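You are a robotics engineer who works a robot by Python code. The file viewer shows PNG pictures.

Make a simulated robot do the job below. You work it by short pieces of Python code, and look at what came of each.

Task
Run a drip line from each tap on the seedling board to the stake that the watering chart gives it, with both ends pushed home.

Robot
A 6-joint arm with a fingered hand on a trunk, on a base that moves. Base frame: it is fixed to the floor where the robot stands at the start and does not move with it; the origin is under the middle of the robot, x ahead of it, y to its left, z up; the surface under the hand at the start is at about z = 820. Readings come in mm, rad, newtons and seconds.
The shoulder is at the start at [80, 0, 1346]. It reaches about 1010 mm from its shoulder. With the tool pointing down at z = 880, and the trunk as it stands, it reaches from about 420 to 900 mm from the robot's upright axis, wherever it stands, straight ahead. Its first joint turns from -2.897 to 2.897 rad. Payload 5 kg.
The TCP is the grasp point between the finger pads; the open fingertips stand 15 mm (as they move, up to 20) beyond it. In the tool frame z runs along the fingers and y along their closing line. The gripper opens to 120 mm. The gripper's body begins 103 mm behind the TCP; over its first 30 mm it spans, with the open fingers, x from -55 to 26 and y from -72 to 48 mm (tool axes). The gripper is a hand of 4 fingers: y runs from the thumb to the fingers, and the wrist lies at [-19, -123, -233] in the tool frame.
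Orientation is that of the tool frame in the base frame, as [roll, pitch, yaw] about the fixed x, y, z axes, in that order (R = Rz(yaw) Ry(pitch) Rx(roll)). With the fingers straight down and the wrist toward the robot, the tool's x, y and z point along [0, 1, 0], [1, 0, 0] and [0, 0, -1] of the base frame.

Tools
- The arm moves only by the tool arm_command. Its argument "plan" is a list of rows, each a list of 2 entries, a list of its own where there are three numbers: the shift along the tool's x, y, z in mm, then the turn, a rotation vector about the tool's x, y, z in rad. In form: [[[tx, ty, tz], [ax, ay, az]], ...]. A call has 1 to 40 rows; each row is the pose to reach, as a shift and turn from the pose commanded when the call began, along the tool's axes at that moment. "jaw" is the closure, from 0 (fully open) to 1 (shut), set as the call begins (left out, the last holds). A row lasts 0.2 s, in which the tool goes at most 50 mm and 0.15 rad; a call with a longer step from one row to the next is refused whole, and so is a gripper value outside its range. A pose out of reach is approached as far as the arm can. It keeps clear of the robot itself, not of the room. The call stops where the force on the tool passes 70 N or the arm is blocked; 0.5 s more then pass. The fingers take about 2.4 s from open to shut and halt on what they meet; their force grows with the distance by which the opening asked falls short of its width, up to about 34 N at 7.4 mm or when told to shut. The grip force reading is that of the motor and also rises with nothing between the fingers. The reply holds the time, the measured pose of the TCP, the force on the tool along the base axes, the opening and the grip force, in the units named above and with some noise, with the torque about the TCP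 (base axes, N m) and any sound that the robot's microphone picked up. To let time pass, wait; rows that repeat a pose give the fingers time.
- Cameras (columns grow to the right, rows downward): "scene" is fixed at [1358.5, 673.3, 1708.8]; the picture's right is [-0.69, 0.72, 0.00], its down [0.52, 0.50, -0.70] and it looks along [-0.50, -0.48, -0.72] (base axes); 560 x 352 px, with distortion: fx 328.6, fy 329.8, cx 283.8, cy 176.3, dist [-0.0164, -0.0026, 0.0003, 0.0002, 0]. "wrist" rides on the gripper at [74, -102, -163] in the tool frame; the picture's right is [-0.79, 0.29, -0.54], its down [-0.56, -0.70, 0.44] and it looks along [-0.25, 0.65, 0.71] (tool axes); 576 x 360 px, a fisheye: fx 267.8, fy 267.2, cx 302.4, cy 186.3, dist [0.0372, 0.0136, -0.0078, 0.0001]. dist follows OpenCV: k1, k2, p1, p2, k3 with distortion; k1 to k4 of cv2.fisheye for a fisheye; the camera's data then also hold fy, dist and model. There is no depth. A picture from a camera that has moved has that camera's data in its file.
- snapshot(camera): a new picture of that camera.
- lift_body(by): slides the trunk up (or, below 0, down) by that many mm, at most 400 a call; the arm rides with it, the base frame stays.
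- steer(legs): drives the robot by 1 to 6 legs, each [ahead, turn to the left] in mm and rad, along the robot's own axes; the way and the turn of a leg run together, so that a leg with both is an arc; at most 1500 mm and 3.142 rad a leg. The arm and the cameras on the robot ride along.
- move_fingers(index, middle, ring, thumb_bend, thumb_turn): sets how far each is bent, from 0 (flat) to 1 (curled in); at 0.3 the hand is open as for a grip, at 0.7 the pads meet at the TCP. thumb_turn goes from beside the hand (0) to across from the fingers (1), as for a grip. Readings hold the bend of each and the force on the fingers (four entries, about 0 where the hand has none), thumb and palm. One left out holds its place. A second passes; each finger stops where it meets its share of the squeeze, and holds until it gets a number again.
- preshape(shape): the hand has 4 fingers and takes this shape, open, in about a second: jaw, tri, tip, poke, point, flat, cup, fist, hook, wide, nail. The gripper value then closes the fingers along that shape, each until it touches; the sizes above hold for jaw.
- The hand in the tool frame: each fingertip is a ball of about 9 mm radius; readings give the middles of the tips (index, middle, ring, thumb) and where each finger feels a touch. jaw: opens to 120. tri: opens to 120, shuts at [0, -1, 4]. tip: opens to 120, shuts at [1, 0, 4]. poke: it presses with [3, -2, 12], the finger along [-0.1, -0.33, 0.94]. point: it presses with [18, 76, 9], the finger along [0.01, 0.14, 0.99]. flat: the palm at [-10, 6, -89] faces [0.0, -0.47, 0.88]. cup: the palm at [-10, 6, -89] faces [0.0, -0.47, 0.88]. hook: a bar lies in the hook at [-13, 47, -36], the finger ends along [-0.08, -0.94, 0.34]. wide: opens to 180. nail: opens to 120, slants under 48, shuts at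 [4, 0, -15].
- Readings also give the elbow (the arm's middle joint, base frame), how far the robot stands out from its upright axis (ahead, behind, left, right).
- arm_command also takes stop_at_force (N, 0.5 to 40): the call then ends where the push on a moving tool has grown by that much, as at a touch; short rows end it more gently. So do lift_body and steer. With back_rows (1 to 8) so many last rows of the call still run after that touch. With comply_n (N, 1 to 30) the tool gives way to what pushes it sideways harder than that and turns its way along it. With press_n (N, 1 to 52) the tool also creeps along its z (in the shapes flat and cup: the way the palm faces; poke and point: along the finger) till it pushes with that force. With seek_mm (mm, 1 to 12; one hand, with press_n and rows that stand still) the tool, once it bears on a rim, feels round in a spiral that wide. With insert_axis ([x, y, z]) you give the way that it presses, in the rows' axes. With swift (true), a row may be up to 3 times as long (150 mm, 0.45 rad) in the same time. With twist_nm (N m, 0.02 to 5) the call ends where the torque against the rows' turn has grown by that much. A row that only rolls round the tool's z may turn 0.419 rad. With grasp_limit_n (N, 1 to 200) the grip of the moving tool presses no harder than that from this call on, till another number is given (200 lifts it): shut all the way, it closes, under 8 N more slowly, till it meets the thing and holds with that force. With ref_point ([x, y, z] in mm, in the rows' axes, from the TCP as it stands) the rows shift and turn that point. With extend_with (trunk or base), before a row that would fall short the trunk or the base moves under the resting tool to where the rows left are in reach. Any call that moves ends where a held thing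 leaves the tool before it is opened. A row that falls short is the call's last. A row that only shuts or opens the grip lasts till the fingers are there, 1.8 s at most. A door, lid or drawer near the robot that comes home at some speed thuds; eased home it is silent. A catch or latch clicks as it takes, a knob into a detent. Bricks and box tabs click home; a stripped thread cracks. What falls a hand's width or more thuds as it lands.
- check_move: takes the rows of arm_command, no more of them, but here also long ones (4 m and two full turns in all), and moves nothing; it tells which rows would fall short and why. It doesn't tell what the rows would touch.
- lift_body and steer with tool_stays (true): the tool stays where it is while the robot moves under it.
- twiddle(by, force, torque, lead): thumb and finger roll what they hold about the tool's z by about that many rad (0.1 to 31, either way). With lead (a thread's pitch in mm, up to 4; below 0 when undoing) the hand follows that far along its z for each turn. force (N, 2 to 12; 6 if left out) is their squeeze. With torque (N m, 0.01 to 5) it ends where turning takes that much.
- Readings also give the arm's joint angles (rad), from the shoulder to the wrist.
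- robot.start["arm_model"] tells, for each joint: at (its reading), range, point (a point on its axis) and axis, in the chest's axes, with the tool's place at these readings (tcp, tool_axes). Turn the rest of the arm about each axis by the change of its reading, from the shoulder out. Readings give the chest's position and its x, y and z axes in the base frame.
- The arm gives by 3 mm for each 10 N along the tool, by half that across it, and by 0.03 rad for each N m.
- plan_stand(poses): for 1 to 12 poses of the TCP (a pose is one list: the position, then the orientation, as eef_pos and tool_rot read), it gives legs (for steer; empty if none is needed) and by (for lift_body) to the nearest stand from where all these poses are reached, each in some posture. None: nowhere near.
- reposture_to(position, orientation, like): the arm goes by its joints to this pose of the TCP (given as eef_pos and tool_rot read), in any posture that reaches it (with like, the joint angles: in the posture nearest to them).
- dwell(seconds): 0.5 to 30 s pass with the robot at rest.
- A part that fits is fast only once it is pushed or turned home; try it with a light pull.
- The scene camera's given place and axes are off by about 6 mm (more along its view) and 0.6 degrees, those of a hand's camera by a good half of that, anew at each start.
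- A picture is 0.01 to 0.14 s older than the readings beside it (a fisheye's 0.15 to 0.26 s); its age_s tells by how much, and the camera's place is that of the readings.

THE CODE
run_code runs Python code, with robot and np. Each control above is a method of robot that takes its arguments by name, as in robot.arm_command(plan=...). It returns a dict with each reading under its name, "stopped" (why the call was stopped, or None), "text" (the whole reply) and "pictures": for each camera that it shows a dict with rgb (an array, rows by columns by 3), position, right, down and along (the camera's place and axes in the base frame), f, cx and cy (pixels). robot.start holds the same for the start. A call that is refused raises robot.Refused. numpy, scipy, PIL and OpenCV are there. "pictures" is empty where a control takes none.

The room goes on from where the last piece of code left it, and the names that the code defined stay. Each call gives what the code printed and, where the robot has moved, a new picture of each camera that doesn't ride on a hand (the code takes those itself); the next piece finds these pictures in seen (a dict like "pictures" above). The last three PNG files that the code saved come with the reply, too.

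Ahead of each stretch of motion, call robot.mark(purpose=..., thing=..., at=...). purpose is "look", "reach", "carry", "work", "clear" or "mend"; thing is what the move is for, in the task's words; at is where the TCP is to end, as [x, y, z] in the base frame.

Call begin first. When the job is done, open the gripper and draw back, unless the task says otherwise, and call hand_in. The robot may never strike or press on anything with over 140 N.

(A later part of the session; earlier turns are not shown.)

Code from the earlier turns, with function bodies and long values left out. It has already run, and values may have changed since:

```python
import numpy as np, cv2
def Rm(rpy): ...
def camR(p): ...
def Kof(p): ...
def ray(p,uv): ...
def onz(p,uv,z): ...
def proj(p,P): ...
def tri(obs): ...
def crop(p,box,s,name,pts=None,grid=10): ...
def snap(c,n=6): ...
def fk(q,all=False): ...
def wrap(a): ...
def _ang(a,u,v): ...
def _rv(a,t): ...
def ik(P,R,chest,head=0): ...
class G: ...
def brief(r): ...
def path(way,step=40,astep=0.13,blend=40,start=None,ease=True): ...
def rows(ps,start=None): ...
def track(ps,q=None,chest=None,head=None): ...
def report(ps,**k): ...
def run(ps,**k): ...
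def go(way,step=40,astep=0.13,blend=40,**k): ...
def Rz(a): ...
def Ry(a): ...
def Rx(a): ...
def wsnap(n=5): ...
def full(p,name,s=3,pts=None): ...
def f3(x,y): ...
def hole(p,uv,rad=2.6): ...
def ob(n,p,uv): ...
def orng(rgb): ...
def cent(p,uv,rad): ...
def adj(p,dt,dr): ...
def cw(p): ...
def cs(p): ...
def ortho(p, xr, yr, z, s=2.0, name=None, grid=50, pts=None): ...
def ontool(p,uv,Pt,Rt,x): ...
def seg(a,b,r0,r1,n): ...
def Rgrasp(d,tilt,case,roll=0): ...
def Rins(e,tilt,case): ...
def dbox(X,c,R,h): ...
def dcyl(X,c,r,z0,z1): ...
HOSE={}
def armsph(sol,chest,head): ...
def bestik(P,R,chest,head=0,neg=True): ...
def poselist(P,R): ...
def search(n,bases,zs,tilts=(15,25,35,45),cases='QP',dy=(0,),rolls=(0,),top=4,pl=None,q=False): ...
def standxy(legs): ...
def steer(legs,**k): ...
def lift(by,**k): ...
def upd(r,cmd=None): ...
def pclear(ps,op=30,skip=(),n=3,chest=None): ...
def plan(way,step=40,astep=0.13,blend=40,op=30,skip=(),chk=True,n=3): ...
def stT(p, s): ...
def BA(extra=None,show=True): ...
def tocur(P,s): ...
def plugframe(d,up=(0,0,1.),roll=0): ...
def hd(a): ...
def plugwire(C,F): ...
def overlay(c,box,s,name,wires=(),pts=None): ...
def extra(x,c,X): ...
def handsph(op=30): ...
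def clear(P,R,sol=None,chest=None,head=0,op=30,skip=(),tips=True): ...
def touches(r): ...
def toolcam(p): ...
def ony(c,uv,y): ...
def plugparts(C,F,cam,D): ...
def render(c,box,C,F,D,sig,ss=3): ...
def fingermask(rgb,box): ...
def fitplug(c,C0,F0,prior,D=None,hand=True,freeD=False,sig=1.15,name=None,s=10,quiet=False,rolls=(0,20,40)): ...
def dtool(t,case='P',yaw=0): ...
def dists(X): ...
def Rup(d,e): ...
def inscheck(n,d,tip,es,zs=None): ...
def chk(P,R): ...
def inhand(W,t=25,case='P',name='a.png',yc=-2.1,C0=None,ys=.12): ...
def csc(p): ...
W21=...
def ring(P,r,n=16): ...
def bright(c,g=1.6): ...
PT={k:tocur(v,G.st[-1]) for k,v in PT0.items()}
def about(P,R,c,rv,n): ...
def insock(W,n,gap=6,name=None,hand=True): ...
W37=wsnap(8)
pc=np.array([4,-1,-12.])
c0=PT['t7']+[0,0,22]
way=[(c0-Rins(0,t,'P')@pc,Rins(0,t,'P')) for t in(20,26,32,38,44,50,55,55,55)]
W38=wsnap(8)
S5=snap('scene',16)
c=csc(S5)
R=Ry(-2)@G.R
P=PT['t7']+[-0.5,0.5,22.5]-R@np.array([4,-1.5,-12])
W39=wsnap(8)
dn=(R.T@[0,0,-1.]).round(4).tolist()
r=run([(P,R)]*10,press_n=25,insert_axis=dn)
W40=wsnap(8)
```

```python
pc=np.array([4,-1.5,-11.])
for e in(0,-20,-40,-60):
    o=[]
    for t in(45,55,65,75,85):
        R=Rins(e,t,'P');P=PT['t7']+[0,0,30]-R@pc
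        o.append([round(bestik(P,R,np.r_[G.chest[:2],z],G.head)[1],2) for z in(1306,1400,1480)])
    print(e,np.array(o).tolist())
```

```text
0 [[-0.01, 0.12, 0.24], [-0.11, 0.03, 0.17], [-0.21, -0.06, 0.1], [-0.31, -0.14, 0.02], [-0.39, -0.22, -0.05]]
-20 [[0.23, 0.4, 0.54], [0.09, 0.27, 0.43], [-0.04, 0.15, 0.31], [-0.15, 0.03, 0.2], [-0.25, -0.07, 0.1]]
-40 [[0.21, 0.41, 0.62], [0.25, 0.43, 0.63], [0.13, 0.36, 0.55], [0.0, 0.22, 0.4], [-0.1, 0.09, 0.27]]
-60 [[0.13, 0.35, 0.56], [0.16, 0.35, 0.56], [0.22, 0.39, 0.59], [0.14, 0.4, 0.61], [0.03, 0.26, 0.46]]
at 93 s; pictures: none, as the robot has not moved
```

```python
R=G.cR;P=G.cP.copy()
r=run([(P+[0,0,4],R),(P+[0,0,8],R),(P+[0,0,9],R)],jaw=1-20/120)
G.cP,G.cR=G.P.copy(),G.R.copy()
def at(n,h,R,pc=pc): return (PT[n]+[0,0,h]-R@pc,R)
way=[at('t7',20,Rins(-5,45,'P')),at('t7',28,Rins(-20,52,'P')),at('t7',36,Rins(-35,62,'P'))]
ps=plan(way,step=6,astep=.1,blend=2,op=20,skip=('t7',))
if ps:
    r=run(ps+ps[-1:],stop_at_force=4);print(G.P-G.cP,r['fingertips'])
    W41=wsnap(8);c=cw(W41);overlay(bright(c,1.4),(240,180,350,290),8,'a.png',[ring(PT['t7'],9),plugwire(PT['t7']+[0,0,17.2],plugframe([0,0,-1.],up=(1,0,0)))])
```

```text
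t 93.8 stop None P [535.8, -352.3, 884.1] F [-3.0, -0.2, 3.3] T [0.02, -0.05, -0.02] w 21.9 gf 0.1 ff [0.0, 3.8, 0.0, 0.0, 0.1, 0.0] q [0.916, 0.129, 0.0, 2.025, 1.11, -1.981, -2.161]
    ['touch: [-, [-15.0, 0.0, -29.0], -, -]', "joints allow a turn about the tool's z of: [1.745, 0.0]"]
rows 9 margin 0.04 maxdq 0.11 elbow zmin 904 qend [ 0.78  0.12  0.    2.25  0.76 -1.89 -1.46]
  clear [(8.9, 't6', 'hand', 0), (10.2, 't8', 'hand', 0), (16.9, 'labels', 'hand', 8)]
t 96.1 stop None P [536.8, -357.3, 907.9] F [0.6, 0.1, 0.2] T [-0.02, -0.01, 0.02] w 21.0 gf 0.0 ff [0.0, 0.1, 0.1, 0.0, 0.0, 0.0] q [0.778, 0.119, 0.0, 2.251, 0.754, -1.888, -1.459]
    ["joints allow a turn about the tool's z of: [1.396, -0.175]"]
[ 1.91  1.15 -0.07] [[3.7, 20.0, -14.9], [-11.1, -4.1, -55.3], [-32.5, -8.6, -65.6], [4.1, -19.8, -16.5]]
at 96 s; pictures: scene, a.png
```

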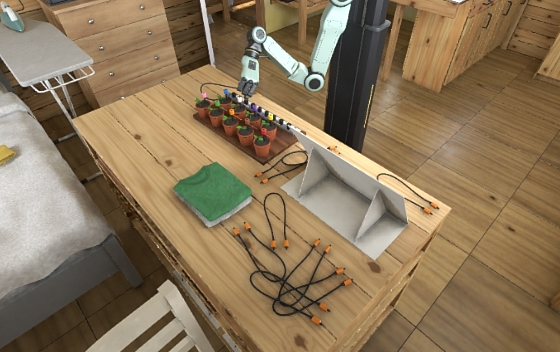

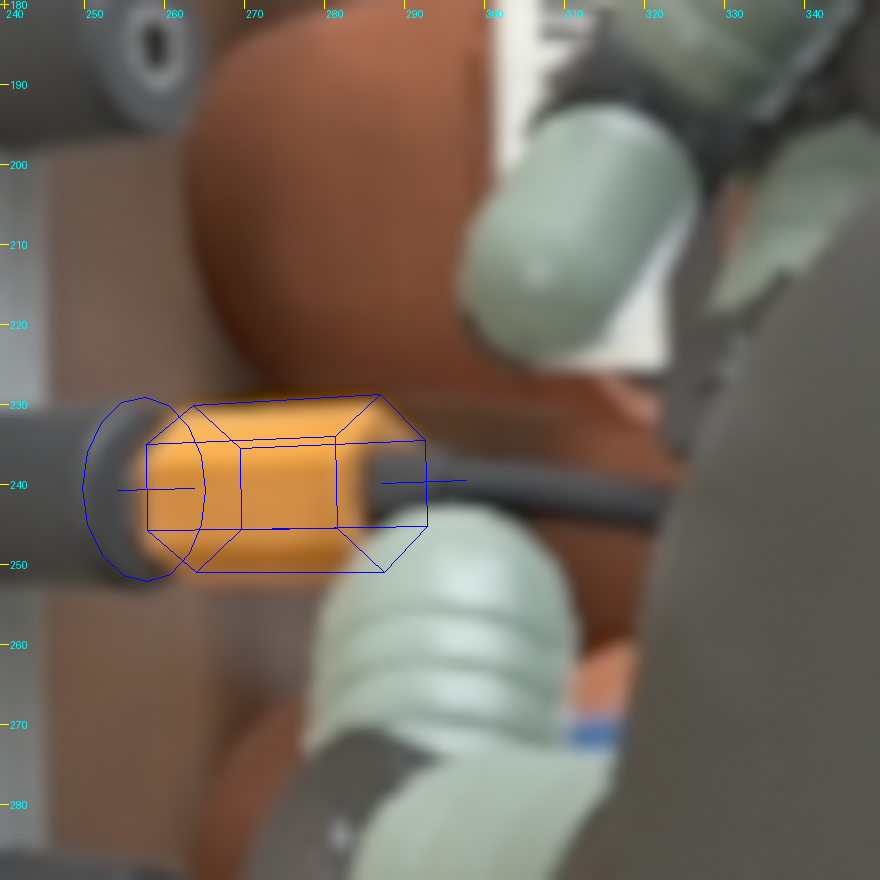

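```python
R=G.cR;P=G.cP+[-1,-0.5,-1];dn=(R.T@[0,0,-1.]).round(4).tolist()
r=run([(P,R)]*4,jaw=1.0,grasp_limit_n=30);print(r['fingertips'],[t-PT['t7'] for t in touches(G.r) if t is not None])
W42=wsnap(8);crop(bright(W42,1.4),(240,205,330,275),8,'a.png')
r=run([(P,R)]*10,press_n=28,insert_axis=dn);print(r['fingertips'],[t-PT['t7'] for t in touches(G.r) if t is not None])
W43=wsnap(8);c=cw(W43);overlay(bright(c,1.4),(240,205,330,275),8,'b.png',[ring(PT['t7'],9)])
```

```text
t 97.8 stop None P [536.3, -357.7, 907.4] F [1.0, 1.1, 2.4] T [0.04, 0.06, 0.02] w 3.4 gf 5.0 ff [2.4, 0.0, 0.0, 0.1, 1.1, 0.0] q [0.78, 0.119, 0.0, 2.251, 0.757, -1.888, -1.461]
    ['mean force: [-0.02, 0.21, 1.15]', 'touch: [[10.0, 1.8, -6.7], -, -, [3.9, -8.0, -11.6]]', "joints allow a turn about the tool's z of: [1.396, -0.175]"]
[[4.4, 8.4, -15.2], [-11.1, -4.1, -55.3], [-32.5, -8.6, -65.6], [2.9, -16.5, -15.9]] [array([ 0.63,  5.35, 28.84]), array([-2.48, -4.47, 36.  ])]
t 100.3 stop None P [530.4, -355.7, 900.0] F [-7.9, 1.5, 22.2] T [0.03, 0.21, 0.0] w 5.1 gf 24.7 ff [28.9, 0.0, 0.0, 0.0, 36.0, 0.0] q [0.782, 0.099, 0.0, 2.243, 0.75, -1.869, -1.48]
    ['mean force: [-2.02, -0.63, 21.75]', 'touch: [[4.3, 1.3, -9.6], -, -, [2.3, -8.5, -8.2]]', "joints allow a turn about the tool's z of: [1.222, -0.175]", 'heard: snap']
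[[8.8, 7.3, -17.1], [-11.4, -2.7, -66.7], [-32.2, -6.3, -74.9], [-0.9, -14.3, -17.6]] [array([-2.56,  4.82, 26.65]), array([-6.21, -4.59, 26.33])]
at 100 s; pictures: scene, a.png, b.png
```

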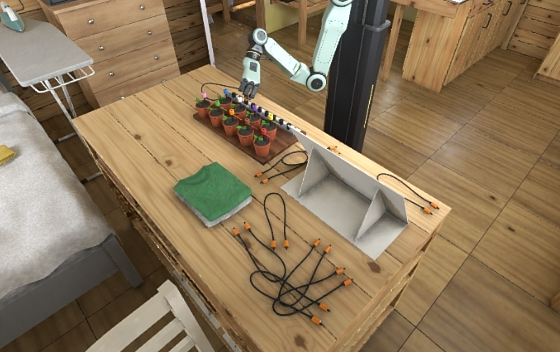

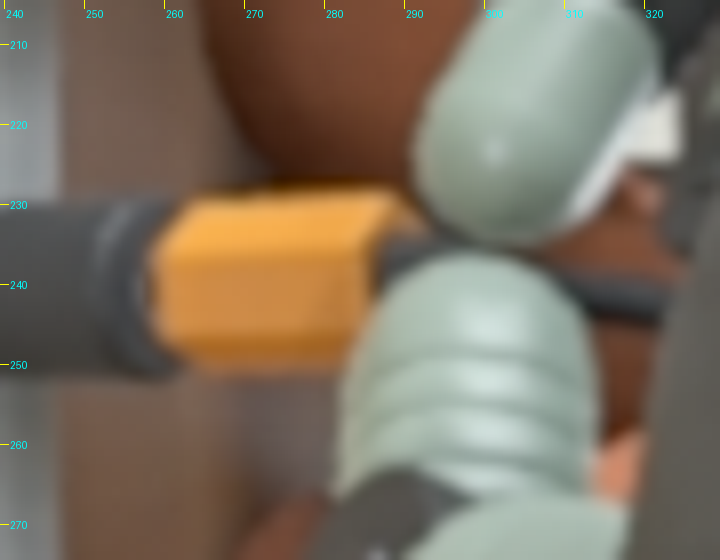

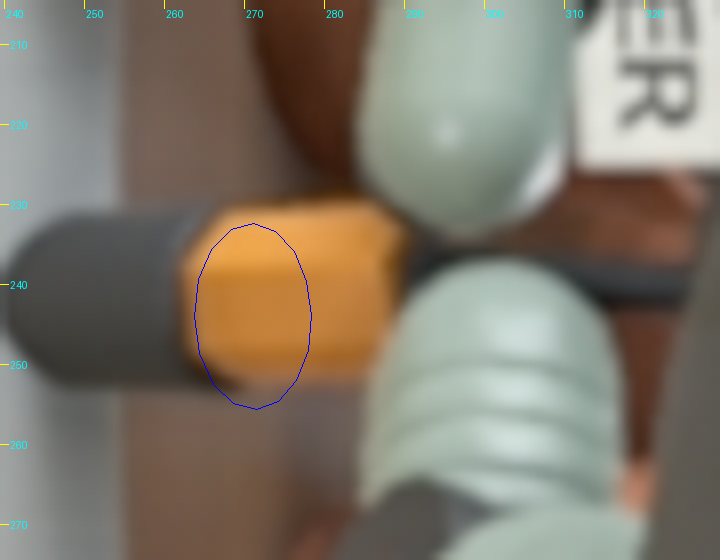

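```python
robot.mark(purpose='clear',thing='drip line D, first end in tap 7',at=[480,-380,1010])
R=G.cR;P=G.cP.copy()
r=run([(P+[1.5,0,5],R),(P+[3,0,10],R),(P+[3,0,12],R)],jaw=1-24/120)
G.cP,G.cR=G.P.copy(),G.R.copy();P=G.P.copy()
W44=wsnap(8);c=cw(W44);a=overlay(bright(c,1.4),(220,195,330,285),8,'a.png',[ring(PT['t7'],9),plugwire(PT['t7']+[0,0,11],plugframe([0,0,-1.],up=(1,0,0)))])
ps=plan([(P+[-22,14,22],R),((500,-400,1050),Rins(-35,55,'P')),((520,-560,1060),Rins(-50,65,'P'))],step=30,op=24,skip=('t7',))
if ps:
    r=run(ps)
    W45=wsnap(8);full(W45,'w.png',3)
    S5=snap('scene',16);crop(S5,(180,50,280,130),12,'c.png')
```

```text
t 101.4 stop None P [539.3, -357.5, 902.8] F [-1.8, 0.2, -0.1] T [0.03, -0.03, -0.01] w 26.0 gf 0.1 ff [0.1, 0.0, 0.0, 0.0, 0.0, 0.0] q [0.775, 0.113, 0.0, 2.236, 0.749, -1.871, -1.473]
    ["joints allow a turn about the tool's z of: [1.222, -0.175]"]
rows 13 margin -0.14 maxdq 0.08 elbow zmin 905 qend [ 1.07  0.64  0.    1.98  0.86 -2.11 -1.24]
would fall short: row 4, 5, 6, 7, 8, 9, 10, 11, 12, 13 (row 4: joint 5 at its end (1 is at the shoulder); short by 20.0 mm and 0.017 rad; the last pose is in reach with the trunk moved by 100.0 mm; with extend_with the robot looks for a place from which the rows are in reach)
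at 101 s; pictures: scene, a.png
```

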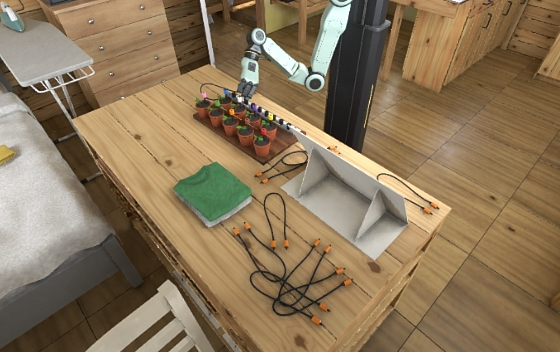

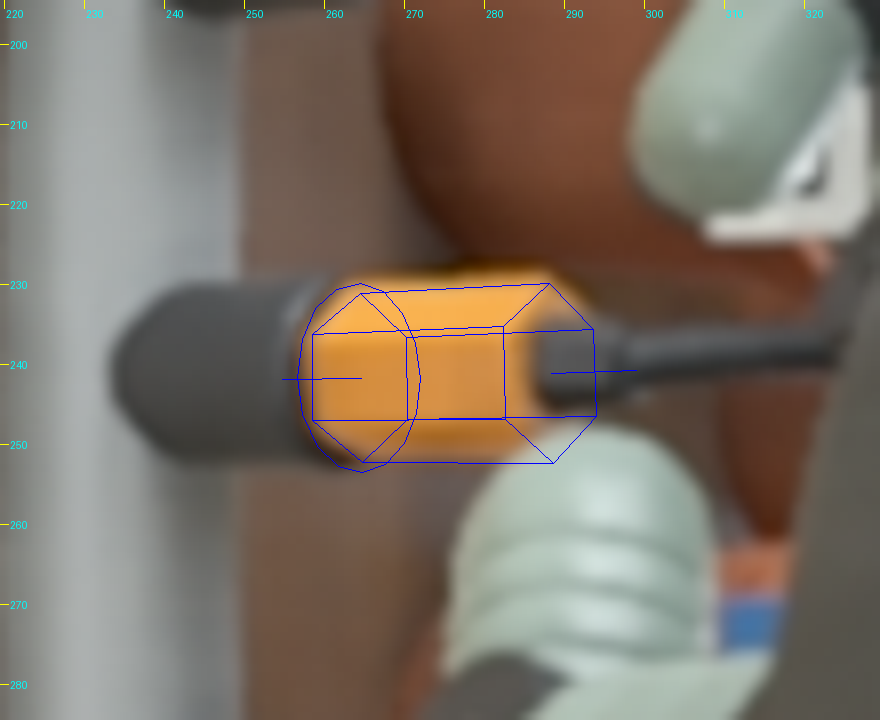

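```python
P=G.cP.copy();R=G.cR
ps=plan([(P-hd(-35)*35+[0,0,15],Rins(-35,55,'P'))],step=20,op=24,skip=('t7',))
r=run(ps);r=lift(130)
W45=wsnap(8);full(W45,'w.png',3)
S5=snap('scene',16);crop(S5,(180,50,280,130),12,'c.png')
```

```text
rows 2 margin 0.16 maxdq 0.09 elbow zmin 898 qend [ 0.8  -0.01  0.    2.4   0.76 -1.81 -1.54]
  clear [(25.2, 'labels', 'hand', 0), (29.0, 'white', 'hand', 0), (32.4, 't6', 'hand', 0)]
t 102.3 stop None P [510.8, -336.7, 916.9] F [0.2, -0.5, -0.2] T [0.03, 0.02, 0.0] w 25.4 gf 0.0 ff [0.0, 0.1, 0.1, 0.0, 0.0, 0.0] q [0.799, -0.016, 0.0, 2.405, 0.761, -1.813, -1.536]
    ["joints allow a turn about the tool's z of: [0.698, -0.175]"]
t 104.4 stop None P [510.3, -337.5, 1045.3] F [-1.0, 0.4, -0.5] T [0.0, 0.0, 0.03] w 25.4 gf 0.0 ff [0.1, 0.1, 0.0, 0.0, 0.0, 0.1] q [0.799, -0.021, 0.0, 2.403, 0.757, -1.806, -1.543]
[55.7, -165.1, 1436.1]
at 104 s; pictures: scene, w.png, c.png
```

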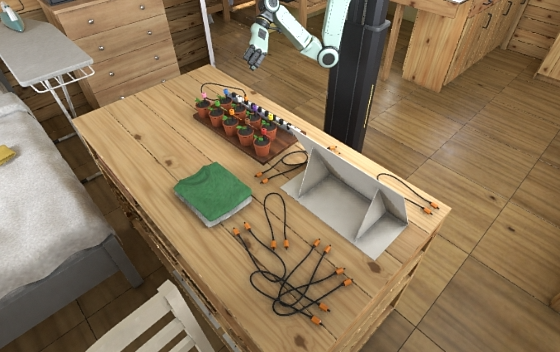

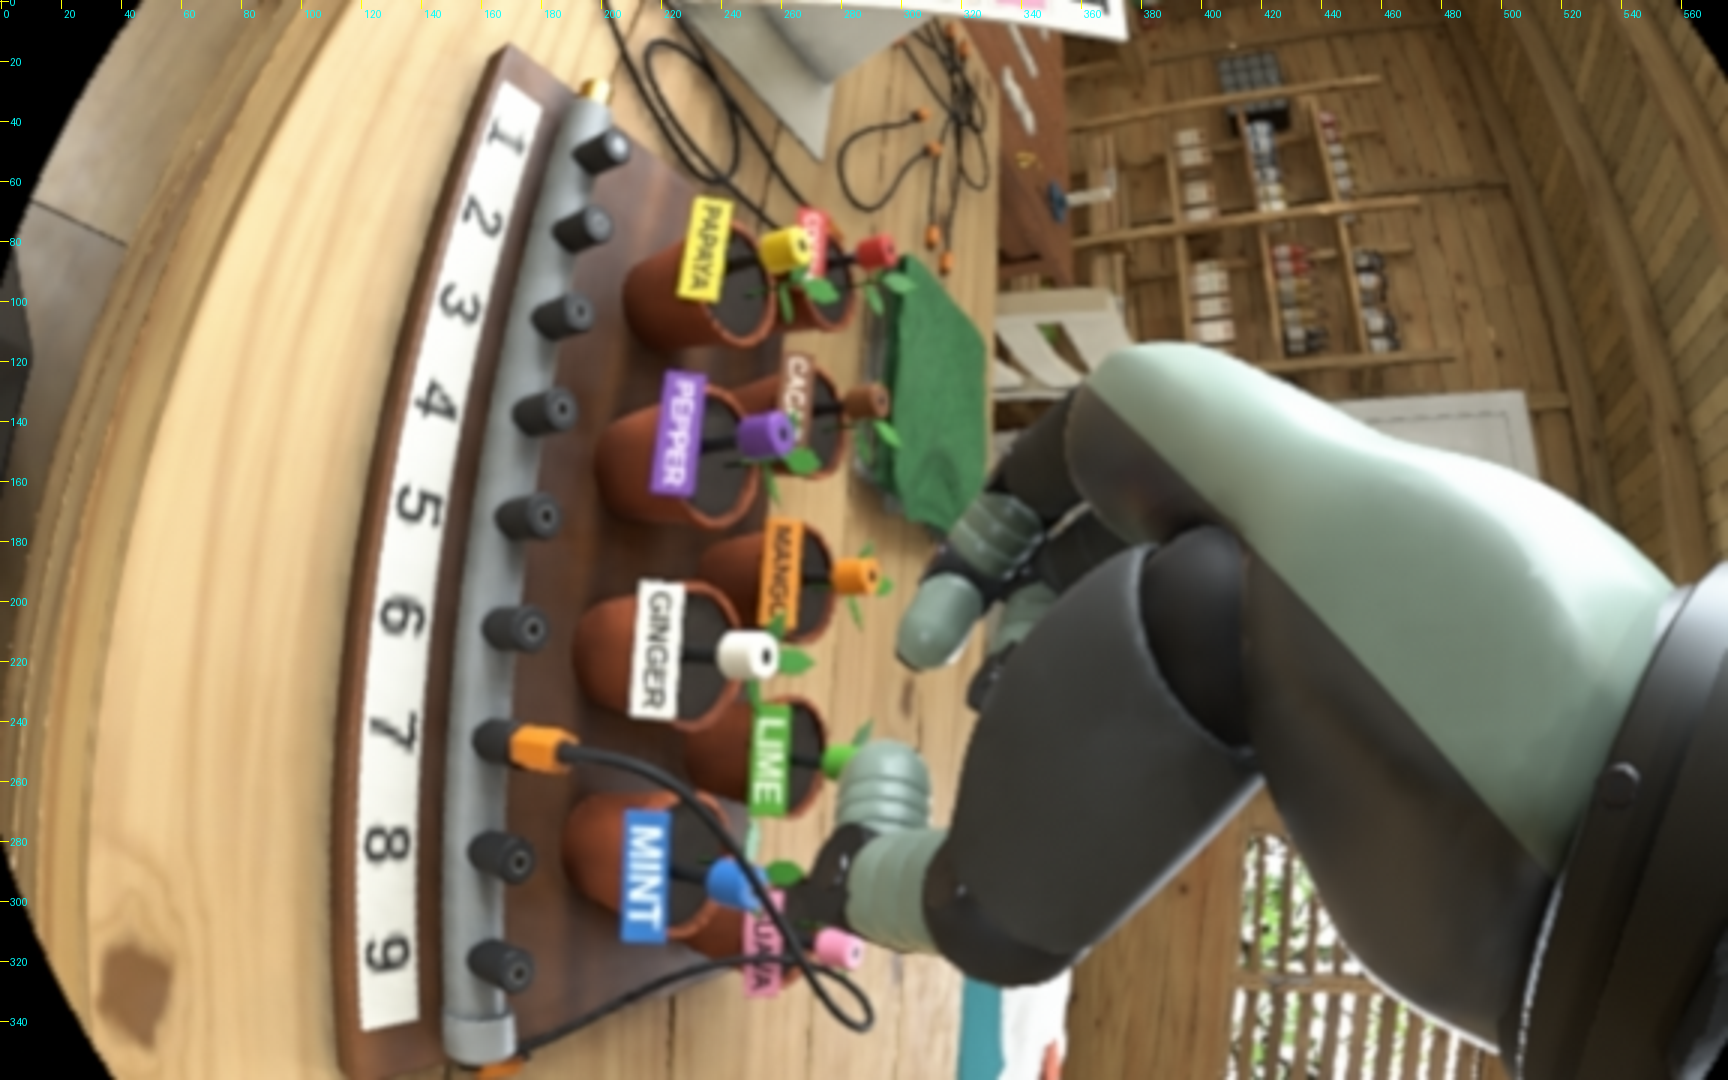

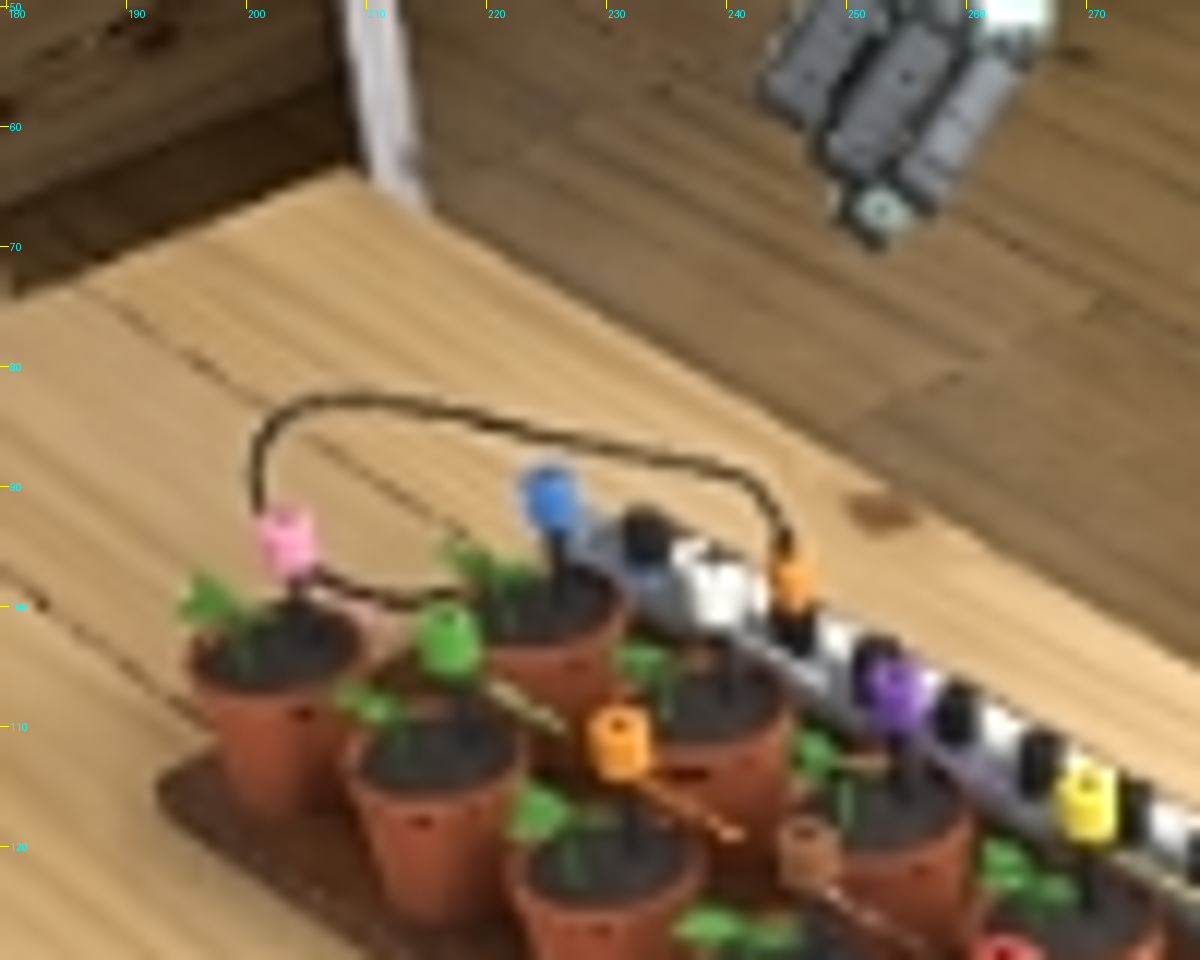

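```python
c=cw(W45)
print(onz(c,(166,357),827),onz(c,(176,350),827),onz(c,(190,342),827),onz(c,(210,330),830))
c2=cw(W21);print(onz(c2,(110,352),827))
def hose3d(cA,A,cB,B,n=200):
    A=np.array(A,float);B=np.array(B,float);sB=np.linspace(0,len(B)-1,n);Bd=np.c_[np.interp(sB,range(len(B)),B[:,0]),np.interp(sB,range(len(B)),B[:,1])]
    rb=ray(cB,Bd);ob_=np.array(cB['position']);oa=np.array(cA['position'])
    for a in A:
        ra=ray(cA,a);nrm=np.cross(ob_-oa,ra);nrm/=np.linalg.norm(nrm);s=rb@nrm;idx=np.where(s[:-1]*s[1:]<0)[0]
        print(a,[(round(sB[i],1),tri([(cA,a),(cB,Bd[i])])[0].round().tolist()) for i in idx])
A=[f3(*u) for u in[(620,758),(690,800),(750,870),(800,960),(862,1026),(860,990),(780,958),(700,972),(600,1015),(540,1045)]]
B=[(244.7,94),(243,90),(239,88),(228,86.5),(218,84),(208,82.7),(202.5,85),(200.8,90),(202,95),(206,98),(212,99.7),(218,99.5),(228,99)]
hose3d(c,A,csc(S5),B)
crop(W45,(130,310,240,360),12,'a.png')
```

```text
[ 552.04 -519.05  827.  ] [ 570.5  -512.95  827.  ] [ 597.8  -507.14  827.  ] [ 637.92 -495.92  830.  ]
[ 547.82 -517.58  827.  ]
[206.33 252.33] [(np.float64(0.7), [535.0, -356.0, 926.0])]
[229.67 266.33] [(np.float64(2.1), [551.0, -369.0, 946.0])]
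[249.67 289.67] [(np.float64(2.9), [579.0, -397.0, 953.0]), (np.float64(10.9), [640.0, -414.0, 907.0])]
[266.33 319.67] [(np.float64(3.9), [605.0, -438.0, 960.0]), (np.float64(8.6), [673.0, -466.0, 915.0])]
[287.   341.67] []
[286.33 329.67] [(np.float64(4.8), [635.0, -457.0, 971.0]), (np.float64(6.9), [677.0, -476.0, 948.0])]
[259.67 319.  ] [(np.float64(3.7), [597.0, -436.0, 955.0]), (np.float64(8.9), [667.0, -465.0, 907.0])]
[233.   323.67] [(np.float64(3.3), [570.0, -440.0, 936.0]), (np.float64(9.9), [636.0, -471.0, 881.0])]
[199.67 338.  ] [(np.float64(3.0), [540.0, -457.0, 912.0]), (np.float64(10.7), [595.0, -492.0, 853.0])]
[179.67 348.  ] [(np.float64(2.8), [521.0, -469.0, 899.0]), (np.float64(11.1), [571.0, -507.0, 836.0])]
at 104 s; pictures: a.png
```

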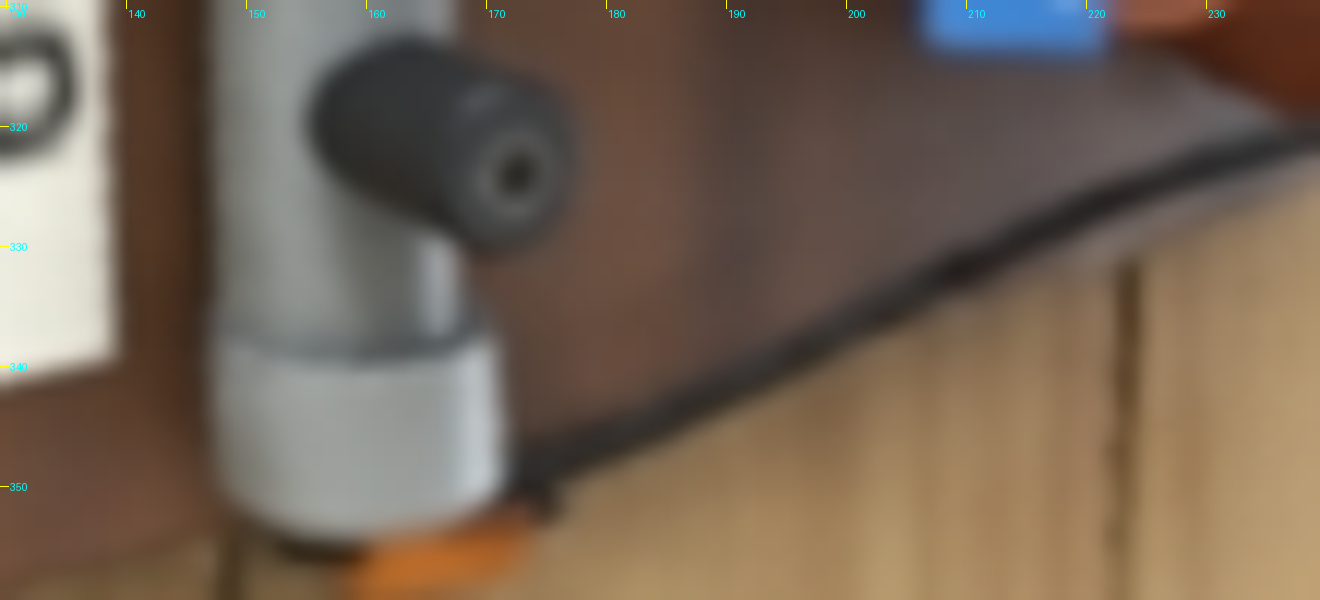

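```python
robot.mark(purpose='reach',thing='drip line D, second end',at=[540,-590,980])
ps=plan([((500,-480,1050),Rgrasp(150,-25,'P')),((540,-590,985),Rgrasp(150,-10,'P'))],op=24)
if ps:
    r=run(ps)
    W46=wsnap(8);full(W46,'w.png',3)
    ortho(cw(W46),(440,760),(-660,-330),827,3,'a.png',grid=20)
```

```text
rows 8 margin -0.07 maxdq 0.23 elbow zmin 1030 qend [ 1.03  0.66  0.    1.25  0.72 -2.   -1.84]
would fall short: row 4, 5, 6, 7, 8 (row 4: joint 5 at its end (1 is at the shoulder); short by 38.0 mm and 0.07 rad; another posture of the arm reaches the last pose; with extend_with the robot looks for a place from which the rows are in reach)
at 104 s; pictures: scene
```

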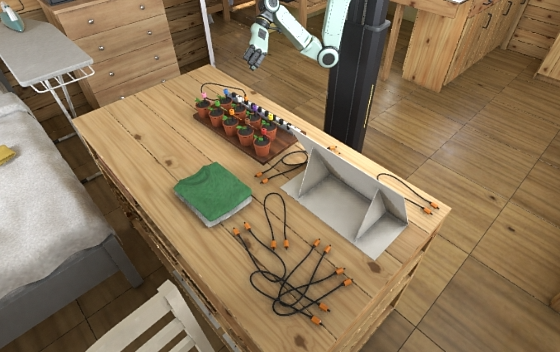

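```python
robot.mark(purpose='reach',thing='drip line D, second end',at=[550,-600,950])
ps=plan([((510,-500,1010),Rgrasp(135,-32,'P')),((550,-610,950),Rgrasp(130,-15,'P'))],op=24)
if ps:
    r=run(ps)
    W46=wsnap(8);full(W46,'w.png',3)
    ortho(cw(W46),(440,760),(-660,-330),827,3,'a.png',grid=20)
```

```text
rows 9 margin 0.20 maxdq 0.20 elbow zmin 1029 qend [ 1.05  0.53  0.    1.37  0.69 -1.72 -1.65]
  clear [(99.0, 'table', 'hand', 0), (99.9, 'blue', 'hand', 3), (113.1, 'labels', 'hand', 5)]
t 106.7 stop None P [549.3, -610.3, 951.1] F [-0.9, 0.3, 0.6] T [-0.01, -0.05, 0.0] w 25.4 gf 0.0 ff [0.1, 0.1, 0.0, 0.0, 0.1, 0.0] q [1.052, 0.538, 0.0, 1.372, 0.689, -1.731, -1.655]
    ["joints allow a turn about the tool's z of: [3.491, -0.698]"]
at 107 s; pictures: scene, w.png, a.png
```

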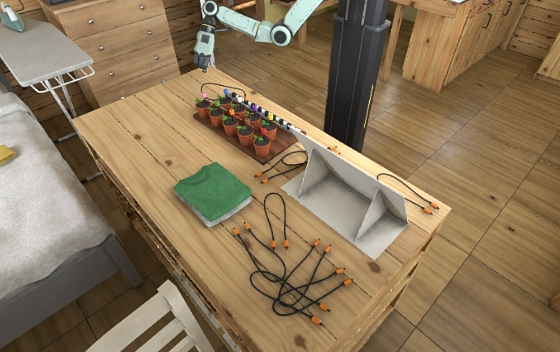

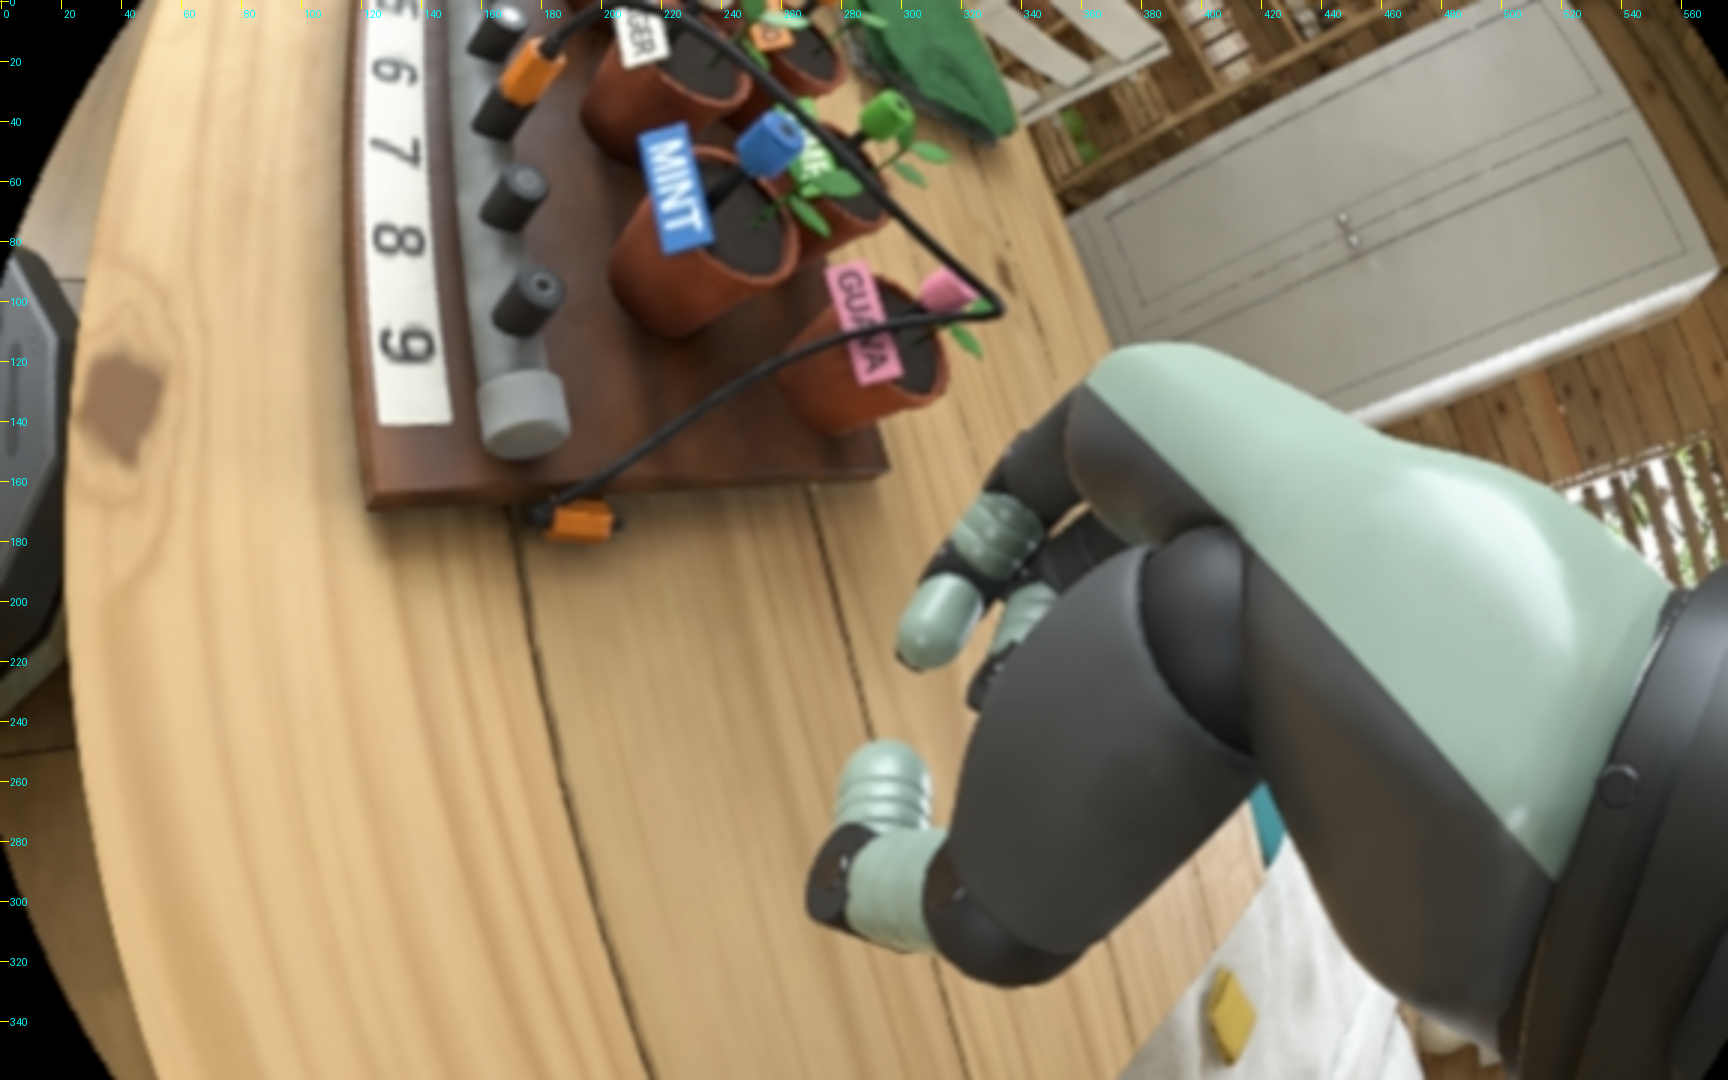

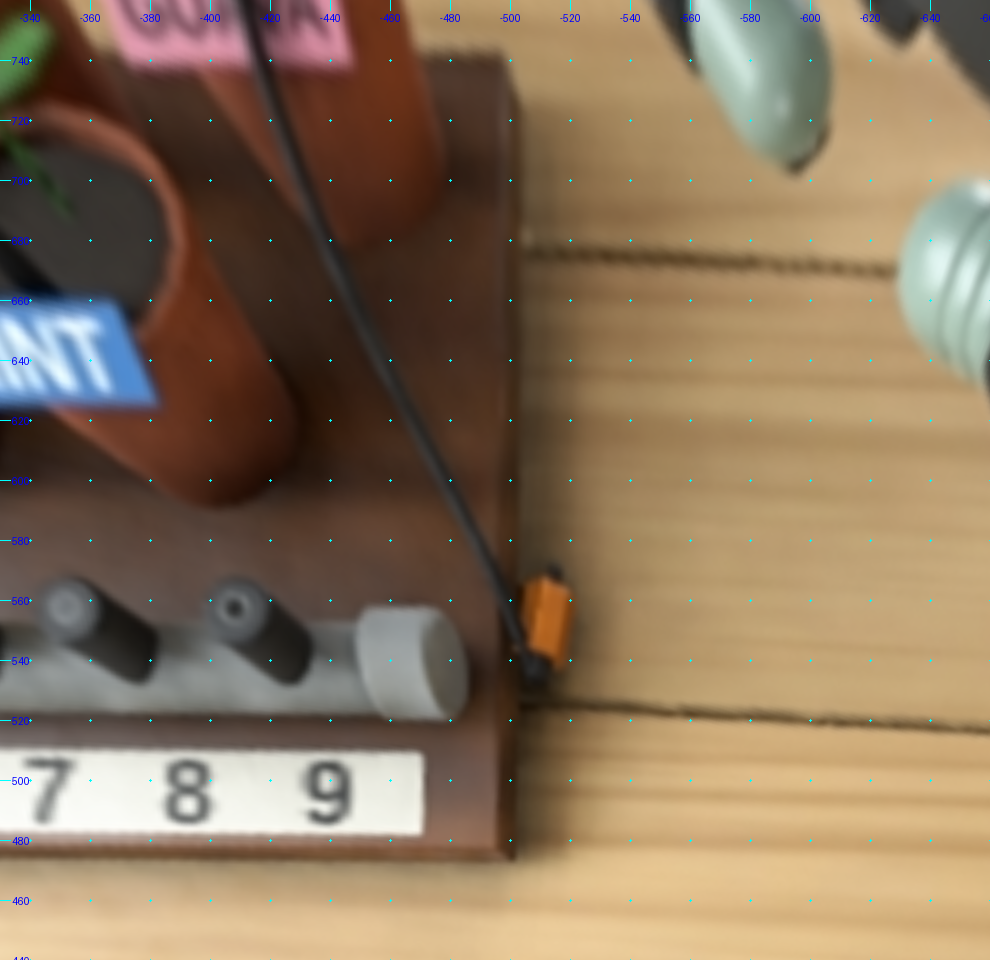

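```python
crop(bright(W46,1.3),(165,140,225,190),18,'a.png')
c=cw(W45);c6=cw(W46)
B=[f3(*u) for u in[(548,45),(580,12),(620,0),(680,15),(760,80),(860,175),(940,255),(995,305),(975,313),(900,320),(800,352),(700,410),(600,475),(545,512)]]
A=[f3(*u) for u in[(620,758),(690,800),(750,870),(800,960),(840,1012),(868,1022),(860,990),(820,965),(780,958),(700,972),(600,1015),(540,1045)]]
hose3d(c,A,c6,B)
print()
hose3d(csc(S5),[(243,90),(239,88),(228,86.5),(218,84),(208,82.7),(202.5,85),(200.8,90),(206,98),(212,99.7),(218,99.5)],c6,B)
```

```text
[206.33 252.33] [(np.float64(1.3), [534.0, -356.0, 927.0]), (np.float64(10.8), [768.0, -386.0, 680.0])]
[229.67 266.33] [(np.float64(2.8), [551.0, -369.0, 946.0]), (np.float64(10.1), [746.0, -404.0, 776.0])]
[249.67 289.67] [(np.float64(4.0), [579.0, -397.0, 952.0]), (np.float64(9.5), [711.0, -433.0, 854.0])]
[266.33 319.67] [(np.float64(5.0), [603.0, -438.0, 961.0]), (np.float64(8.8), [669.0, -464.0, 919.0])]
[279.67 337.  ] [(np.float64(6.0), [629.0, -468.0, 965.0]), (np.float64(8.2), [655.0, -480.0, 950.0])]
[289.   340.33] []
[286.33 329.67] [(np.float64(6.7), [663.0, -470.0, 956.0]), (np.float64(7.5), [674.0, -474.0, 950.0])]
[273.   321.33] [(np.float64(5.4), [623.0, -446.0, 958.0]), (np.float64(8.5), [675.0, -466.0, 927.0])]
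[259.67 319.  ] [(np.float64(4.6), [583.0, -431.0, 965.0]), (np.float64(9.1), [662.0, -463.0, 910.0])]
[233.   323.67] [(np.float64(2.9), [522.0, -418.0, 978.0]), (np.float64(10.1), [630.0, -468.0, 886.0])]
[199.67 338.  ] [(np.float64(0.3), [491.0, -428.0, 966.0]), (np.float64(11.1), [587.0, -486.0, 863.0])]
[179.67 348.  ] [(np.float64(11.8), [561.0, -499.0, 850.0])]

[243.  90.] [(np.float64(1.5), [534.0, -359.0, 931.0])]
[239.  88.] [(np.float64(2.6), [548.0, -368.0, 944.0])]
[228.   86.5] [(np.float64(4.1), [581.0, -401.0, 953.0])]
[218.  84.] [(np.float64(5.0), [606.0, -439.0, 961.0]), (np.float64(10.6), [566.0, -501.0, 920.0])]
[208.   82.7] [(np.float64(6.3), [635.0, -474.0, 966.0]), (np.float64(8.5), [627.0, -488.0, 957.0])]
[202.5  85. ] []
[200.8  90. ] [(np.float64(6.9), [681.0, -470.0, 951.0]), (np.float64(7.3), [680.0, -473.0, 950.0])]
[206.  98.] [(np.float64(5.9), [686.0, -430.0, 930.0]), (np.float64(9.0), [670.0, -460.0, 911.0])]
[212.   99.7] [(np.float64(5.4), [673.0, -408.0, 925.0]), (np.float64(10.0), [637.0, -465.0, 883.0])]
[218.   99.5] [(np.float64(4.8), [653.0, -390.0, 924.0]), (np.float64(11.2), [591.0, -484.0, 855.0])]
at 107 s; pictures: a.png
```

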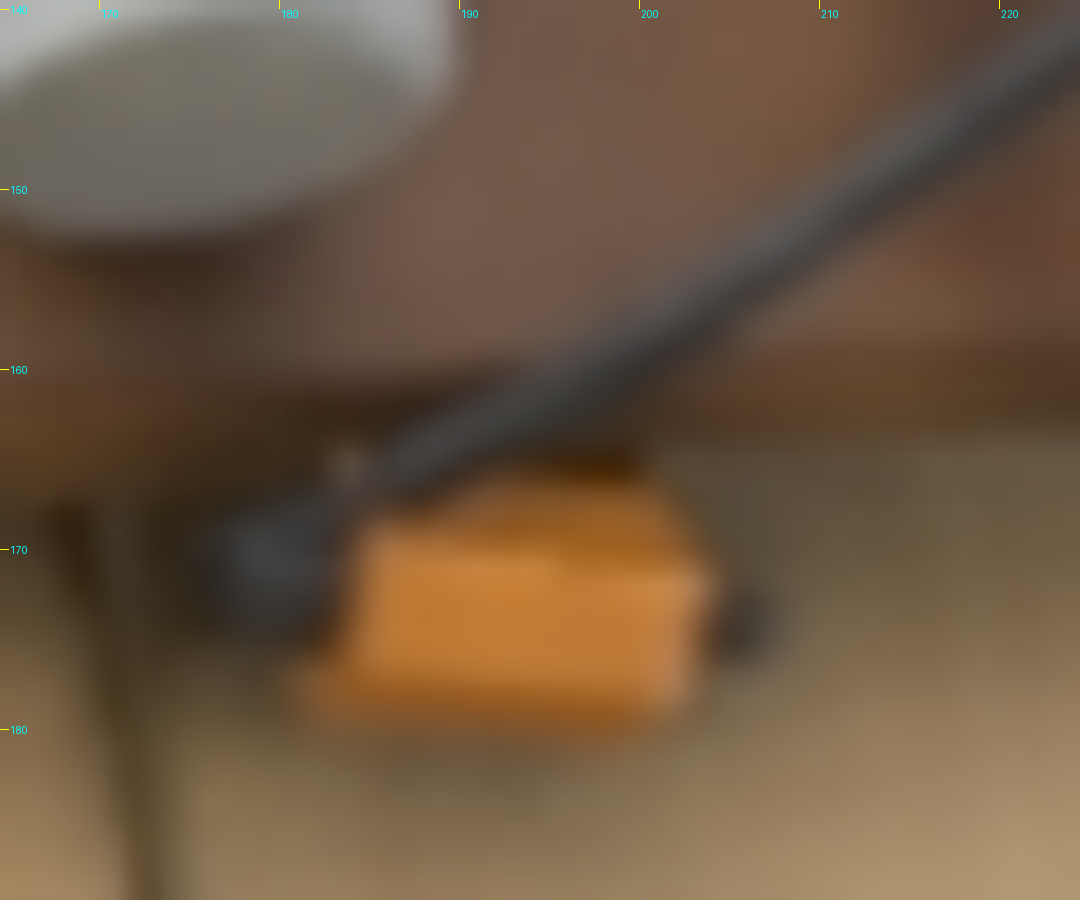

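```python
HD=np.array([[535,-508,830],[561,-499,850],[588,-486,861],[631,-467,885],[666,-463,912],[680,-472,951],[632,-471,965],[604,-438,961],[579,-397,952],[551,-369,946],[534,-356,927],[527,-355,905]],float)
def dens(H,ds=6):
    s=np.r_[0,np.cumsum(np.linalg.norm(np.diff(H,axis=0),axis=1))];t=np.arange(0,s[-1],ds);return np.c_[[np.interp(t,s,H[:,k]) for k in range(3)]].T
_d1=dists
def dists(X):
    D=_d1(X);D['cap']=dbox(X,np.array([526,-478,851.]),np.eye(3),np.array([15,12,15.]));return D
def Rgen(d,tilt,case,roll):
    d=np.array(d,float)/np.linalg.norm(d);y=np.cross([0,0,1.],d);y/=np.linalg.norm(y);dn=np.cross(y,d)
    t=np.radians(tilt);z=np.sin(t)*d+np.cos(t)*dn;y=y*(1 if case=='Q' else -1)
    return _rv(d,np.radians(roll))@np.array([np.cross(y,z),y,z]).T
pch=np.array([4,-1.5,-10.])
HOSE['D']=dens(HD[4:])
out=[]
H=dens(HD,1)
for s in(25,35,45,55,65):
  d=H[s-8]-H[s+8]
  for case in 'PQ':
    for t in range(-20,61,10):
      for ro in range(-50,51,10):
        R=Rgen(d,t,case,ro);P=H[s]-R@pch;cl=clear(P,R,op=20,tips=False)[0]
        if cl[0]<5: continue
        for z in(1436,1350,1250):
            so=bestik(P,R,np.r_[G.chest[:2],z],G.head)
            if so is not None and so[1]>.15 and so[0][3]>.35: out.append((s,case,t,ro,z,cl,round(so[1],2)));break
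for case in 'PQ':
    o=[a for a in out if a[1]==case];o.sort(key=lambda a:a[0]*.2-min(a[5][0],10)-a[4]/100);print(*o[:8],sep='\n')
```

```text
(55, 'Q', 10, -20, 1436, (11.2, 'cap', 'hand'), np.float64(0.55))
(55, 'Q', 20, -20, 1436, (11.6, 'board', 'hand'), np.float64(0.49))
(55, 'Q', 30, -20, 1436, (11.6, 'board', 'hand'), np.float64(0.45))
(45, 'Q', 30, -30, 1436, (7.5, 'board', 'hand'), np.float64(0.37))
(45, 'Q', 20, -30, 1436, (7.3, 'cap', 'hand'), np.float64(0.4))
(45, 'Q', 40, -30, 1436, (7.3, 'board', 'hand'), np.float64(0.36))
(55, 'Q', 0, -20, 1436, (9.1, 'cap', 'hand'), np.float64(0.62))
(55, 'Q', 10, -10, 1436, (8.6, 'cap', 'hand'), np.float64(0.69))
at 107 s; pictures: none, as the robot has not moved
```

```python
s=55;dh=H[s-10]-H[s+10];R=Rgen(dh,20,'Q',-22);Ph=H[s]-R@pch;print(H[s],dh/np.linalg.norm(dh),R)
robot.mark(purpose='mend',thing='drip line D, hose behind the second end',at=Ph.round().tolist())
ps=plan([((540,-570,930),Rgrasp(200,0,'Q',-15)),(Ph-R[:,2]*28,R)],op=24,astep=.14)
if ps:
    r=run(ps)
    W47=wsnap(8);c=cw(W47);overlay(bright(c,1.2),(100,100,400,340),4,'a.png',[],proj(c,H[:200:10]))
```

```text
[ 578.75 -490.45  857.23] [-0.85 -0.41 -0.34] [[ 0.84  0.52 -0.17]
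 [ 0.55 -0.78  0.31]
 [ 0.03 -0.35 -0.94]]
rows 18 margin 0.31 maxdq 0.15 elbow zmin 1067 qend [ 0.69  0.36  0.    1.51 -0.07 -1.59  0.31]
  clear [(24.8, 'labels', 'hand', 17), (33.8, 'pots', 'hand', 17), (33.9, 'cap', 'hand', 17)]
t 110.8 stop None P [581.3, -499.2, 873.5] F [0.2, 0.4, 0.3] T [-0.01, 0.0, -0.02] w 25.4 gf 0.0 ff [0.0, 0.0, 0.1, 0.0, 0.0, 0.1] q [0.686, 0.368, 0.0, 1.508, -0.07, -1.6, 0.312]
    ["joints allow a turn about the tool's z of: [1.571, -1.745]"]
at 111 s; pictures: scene, a.png
```

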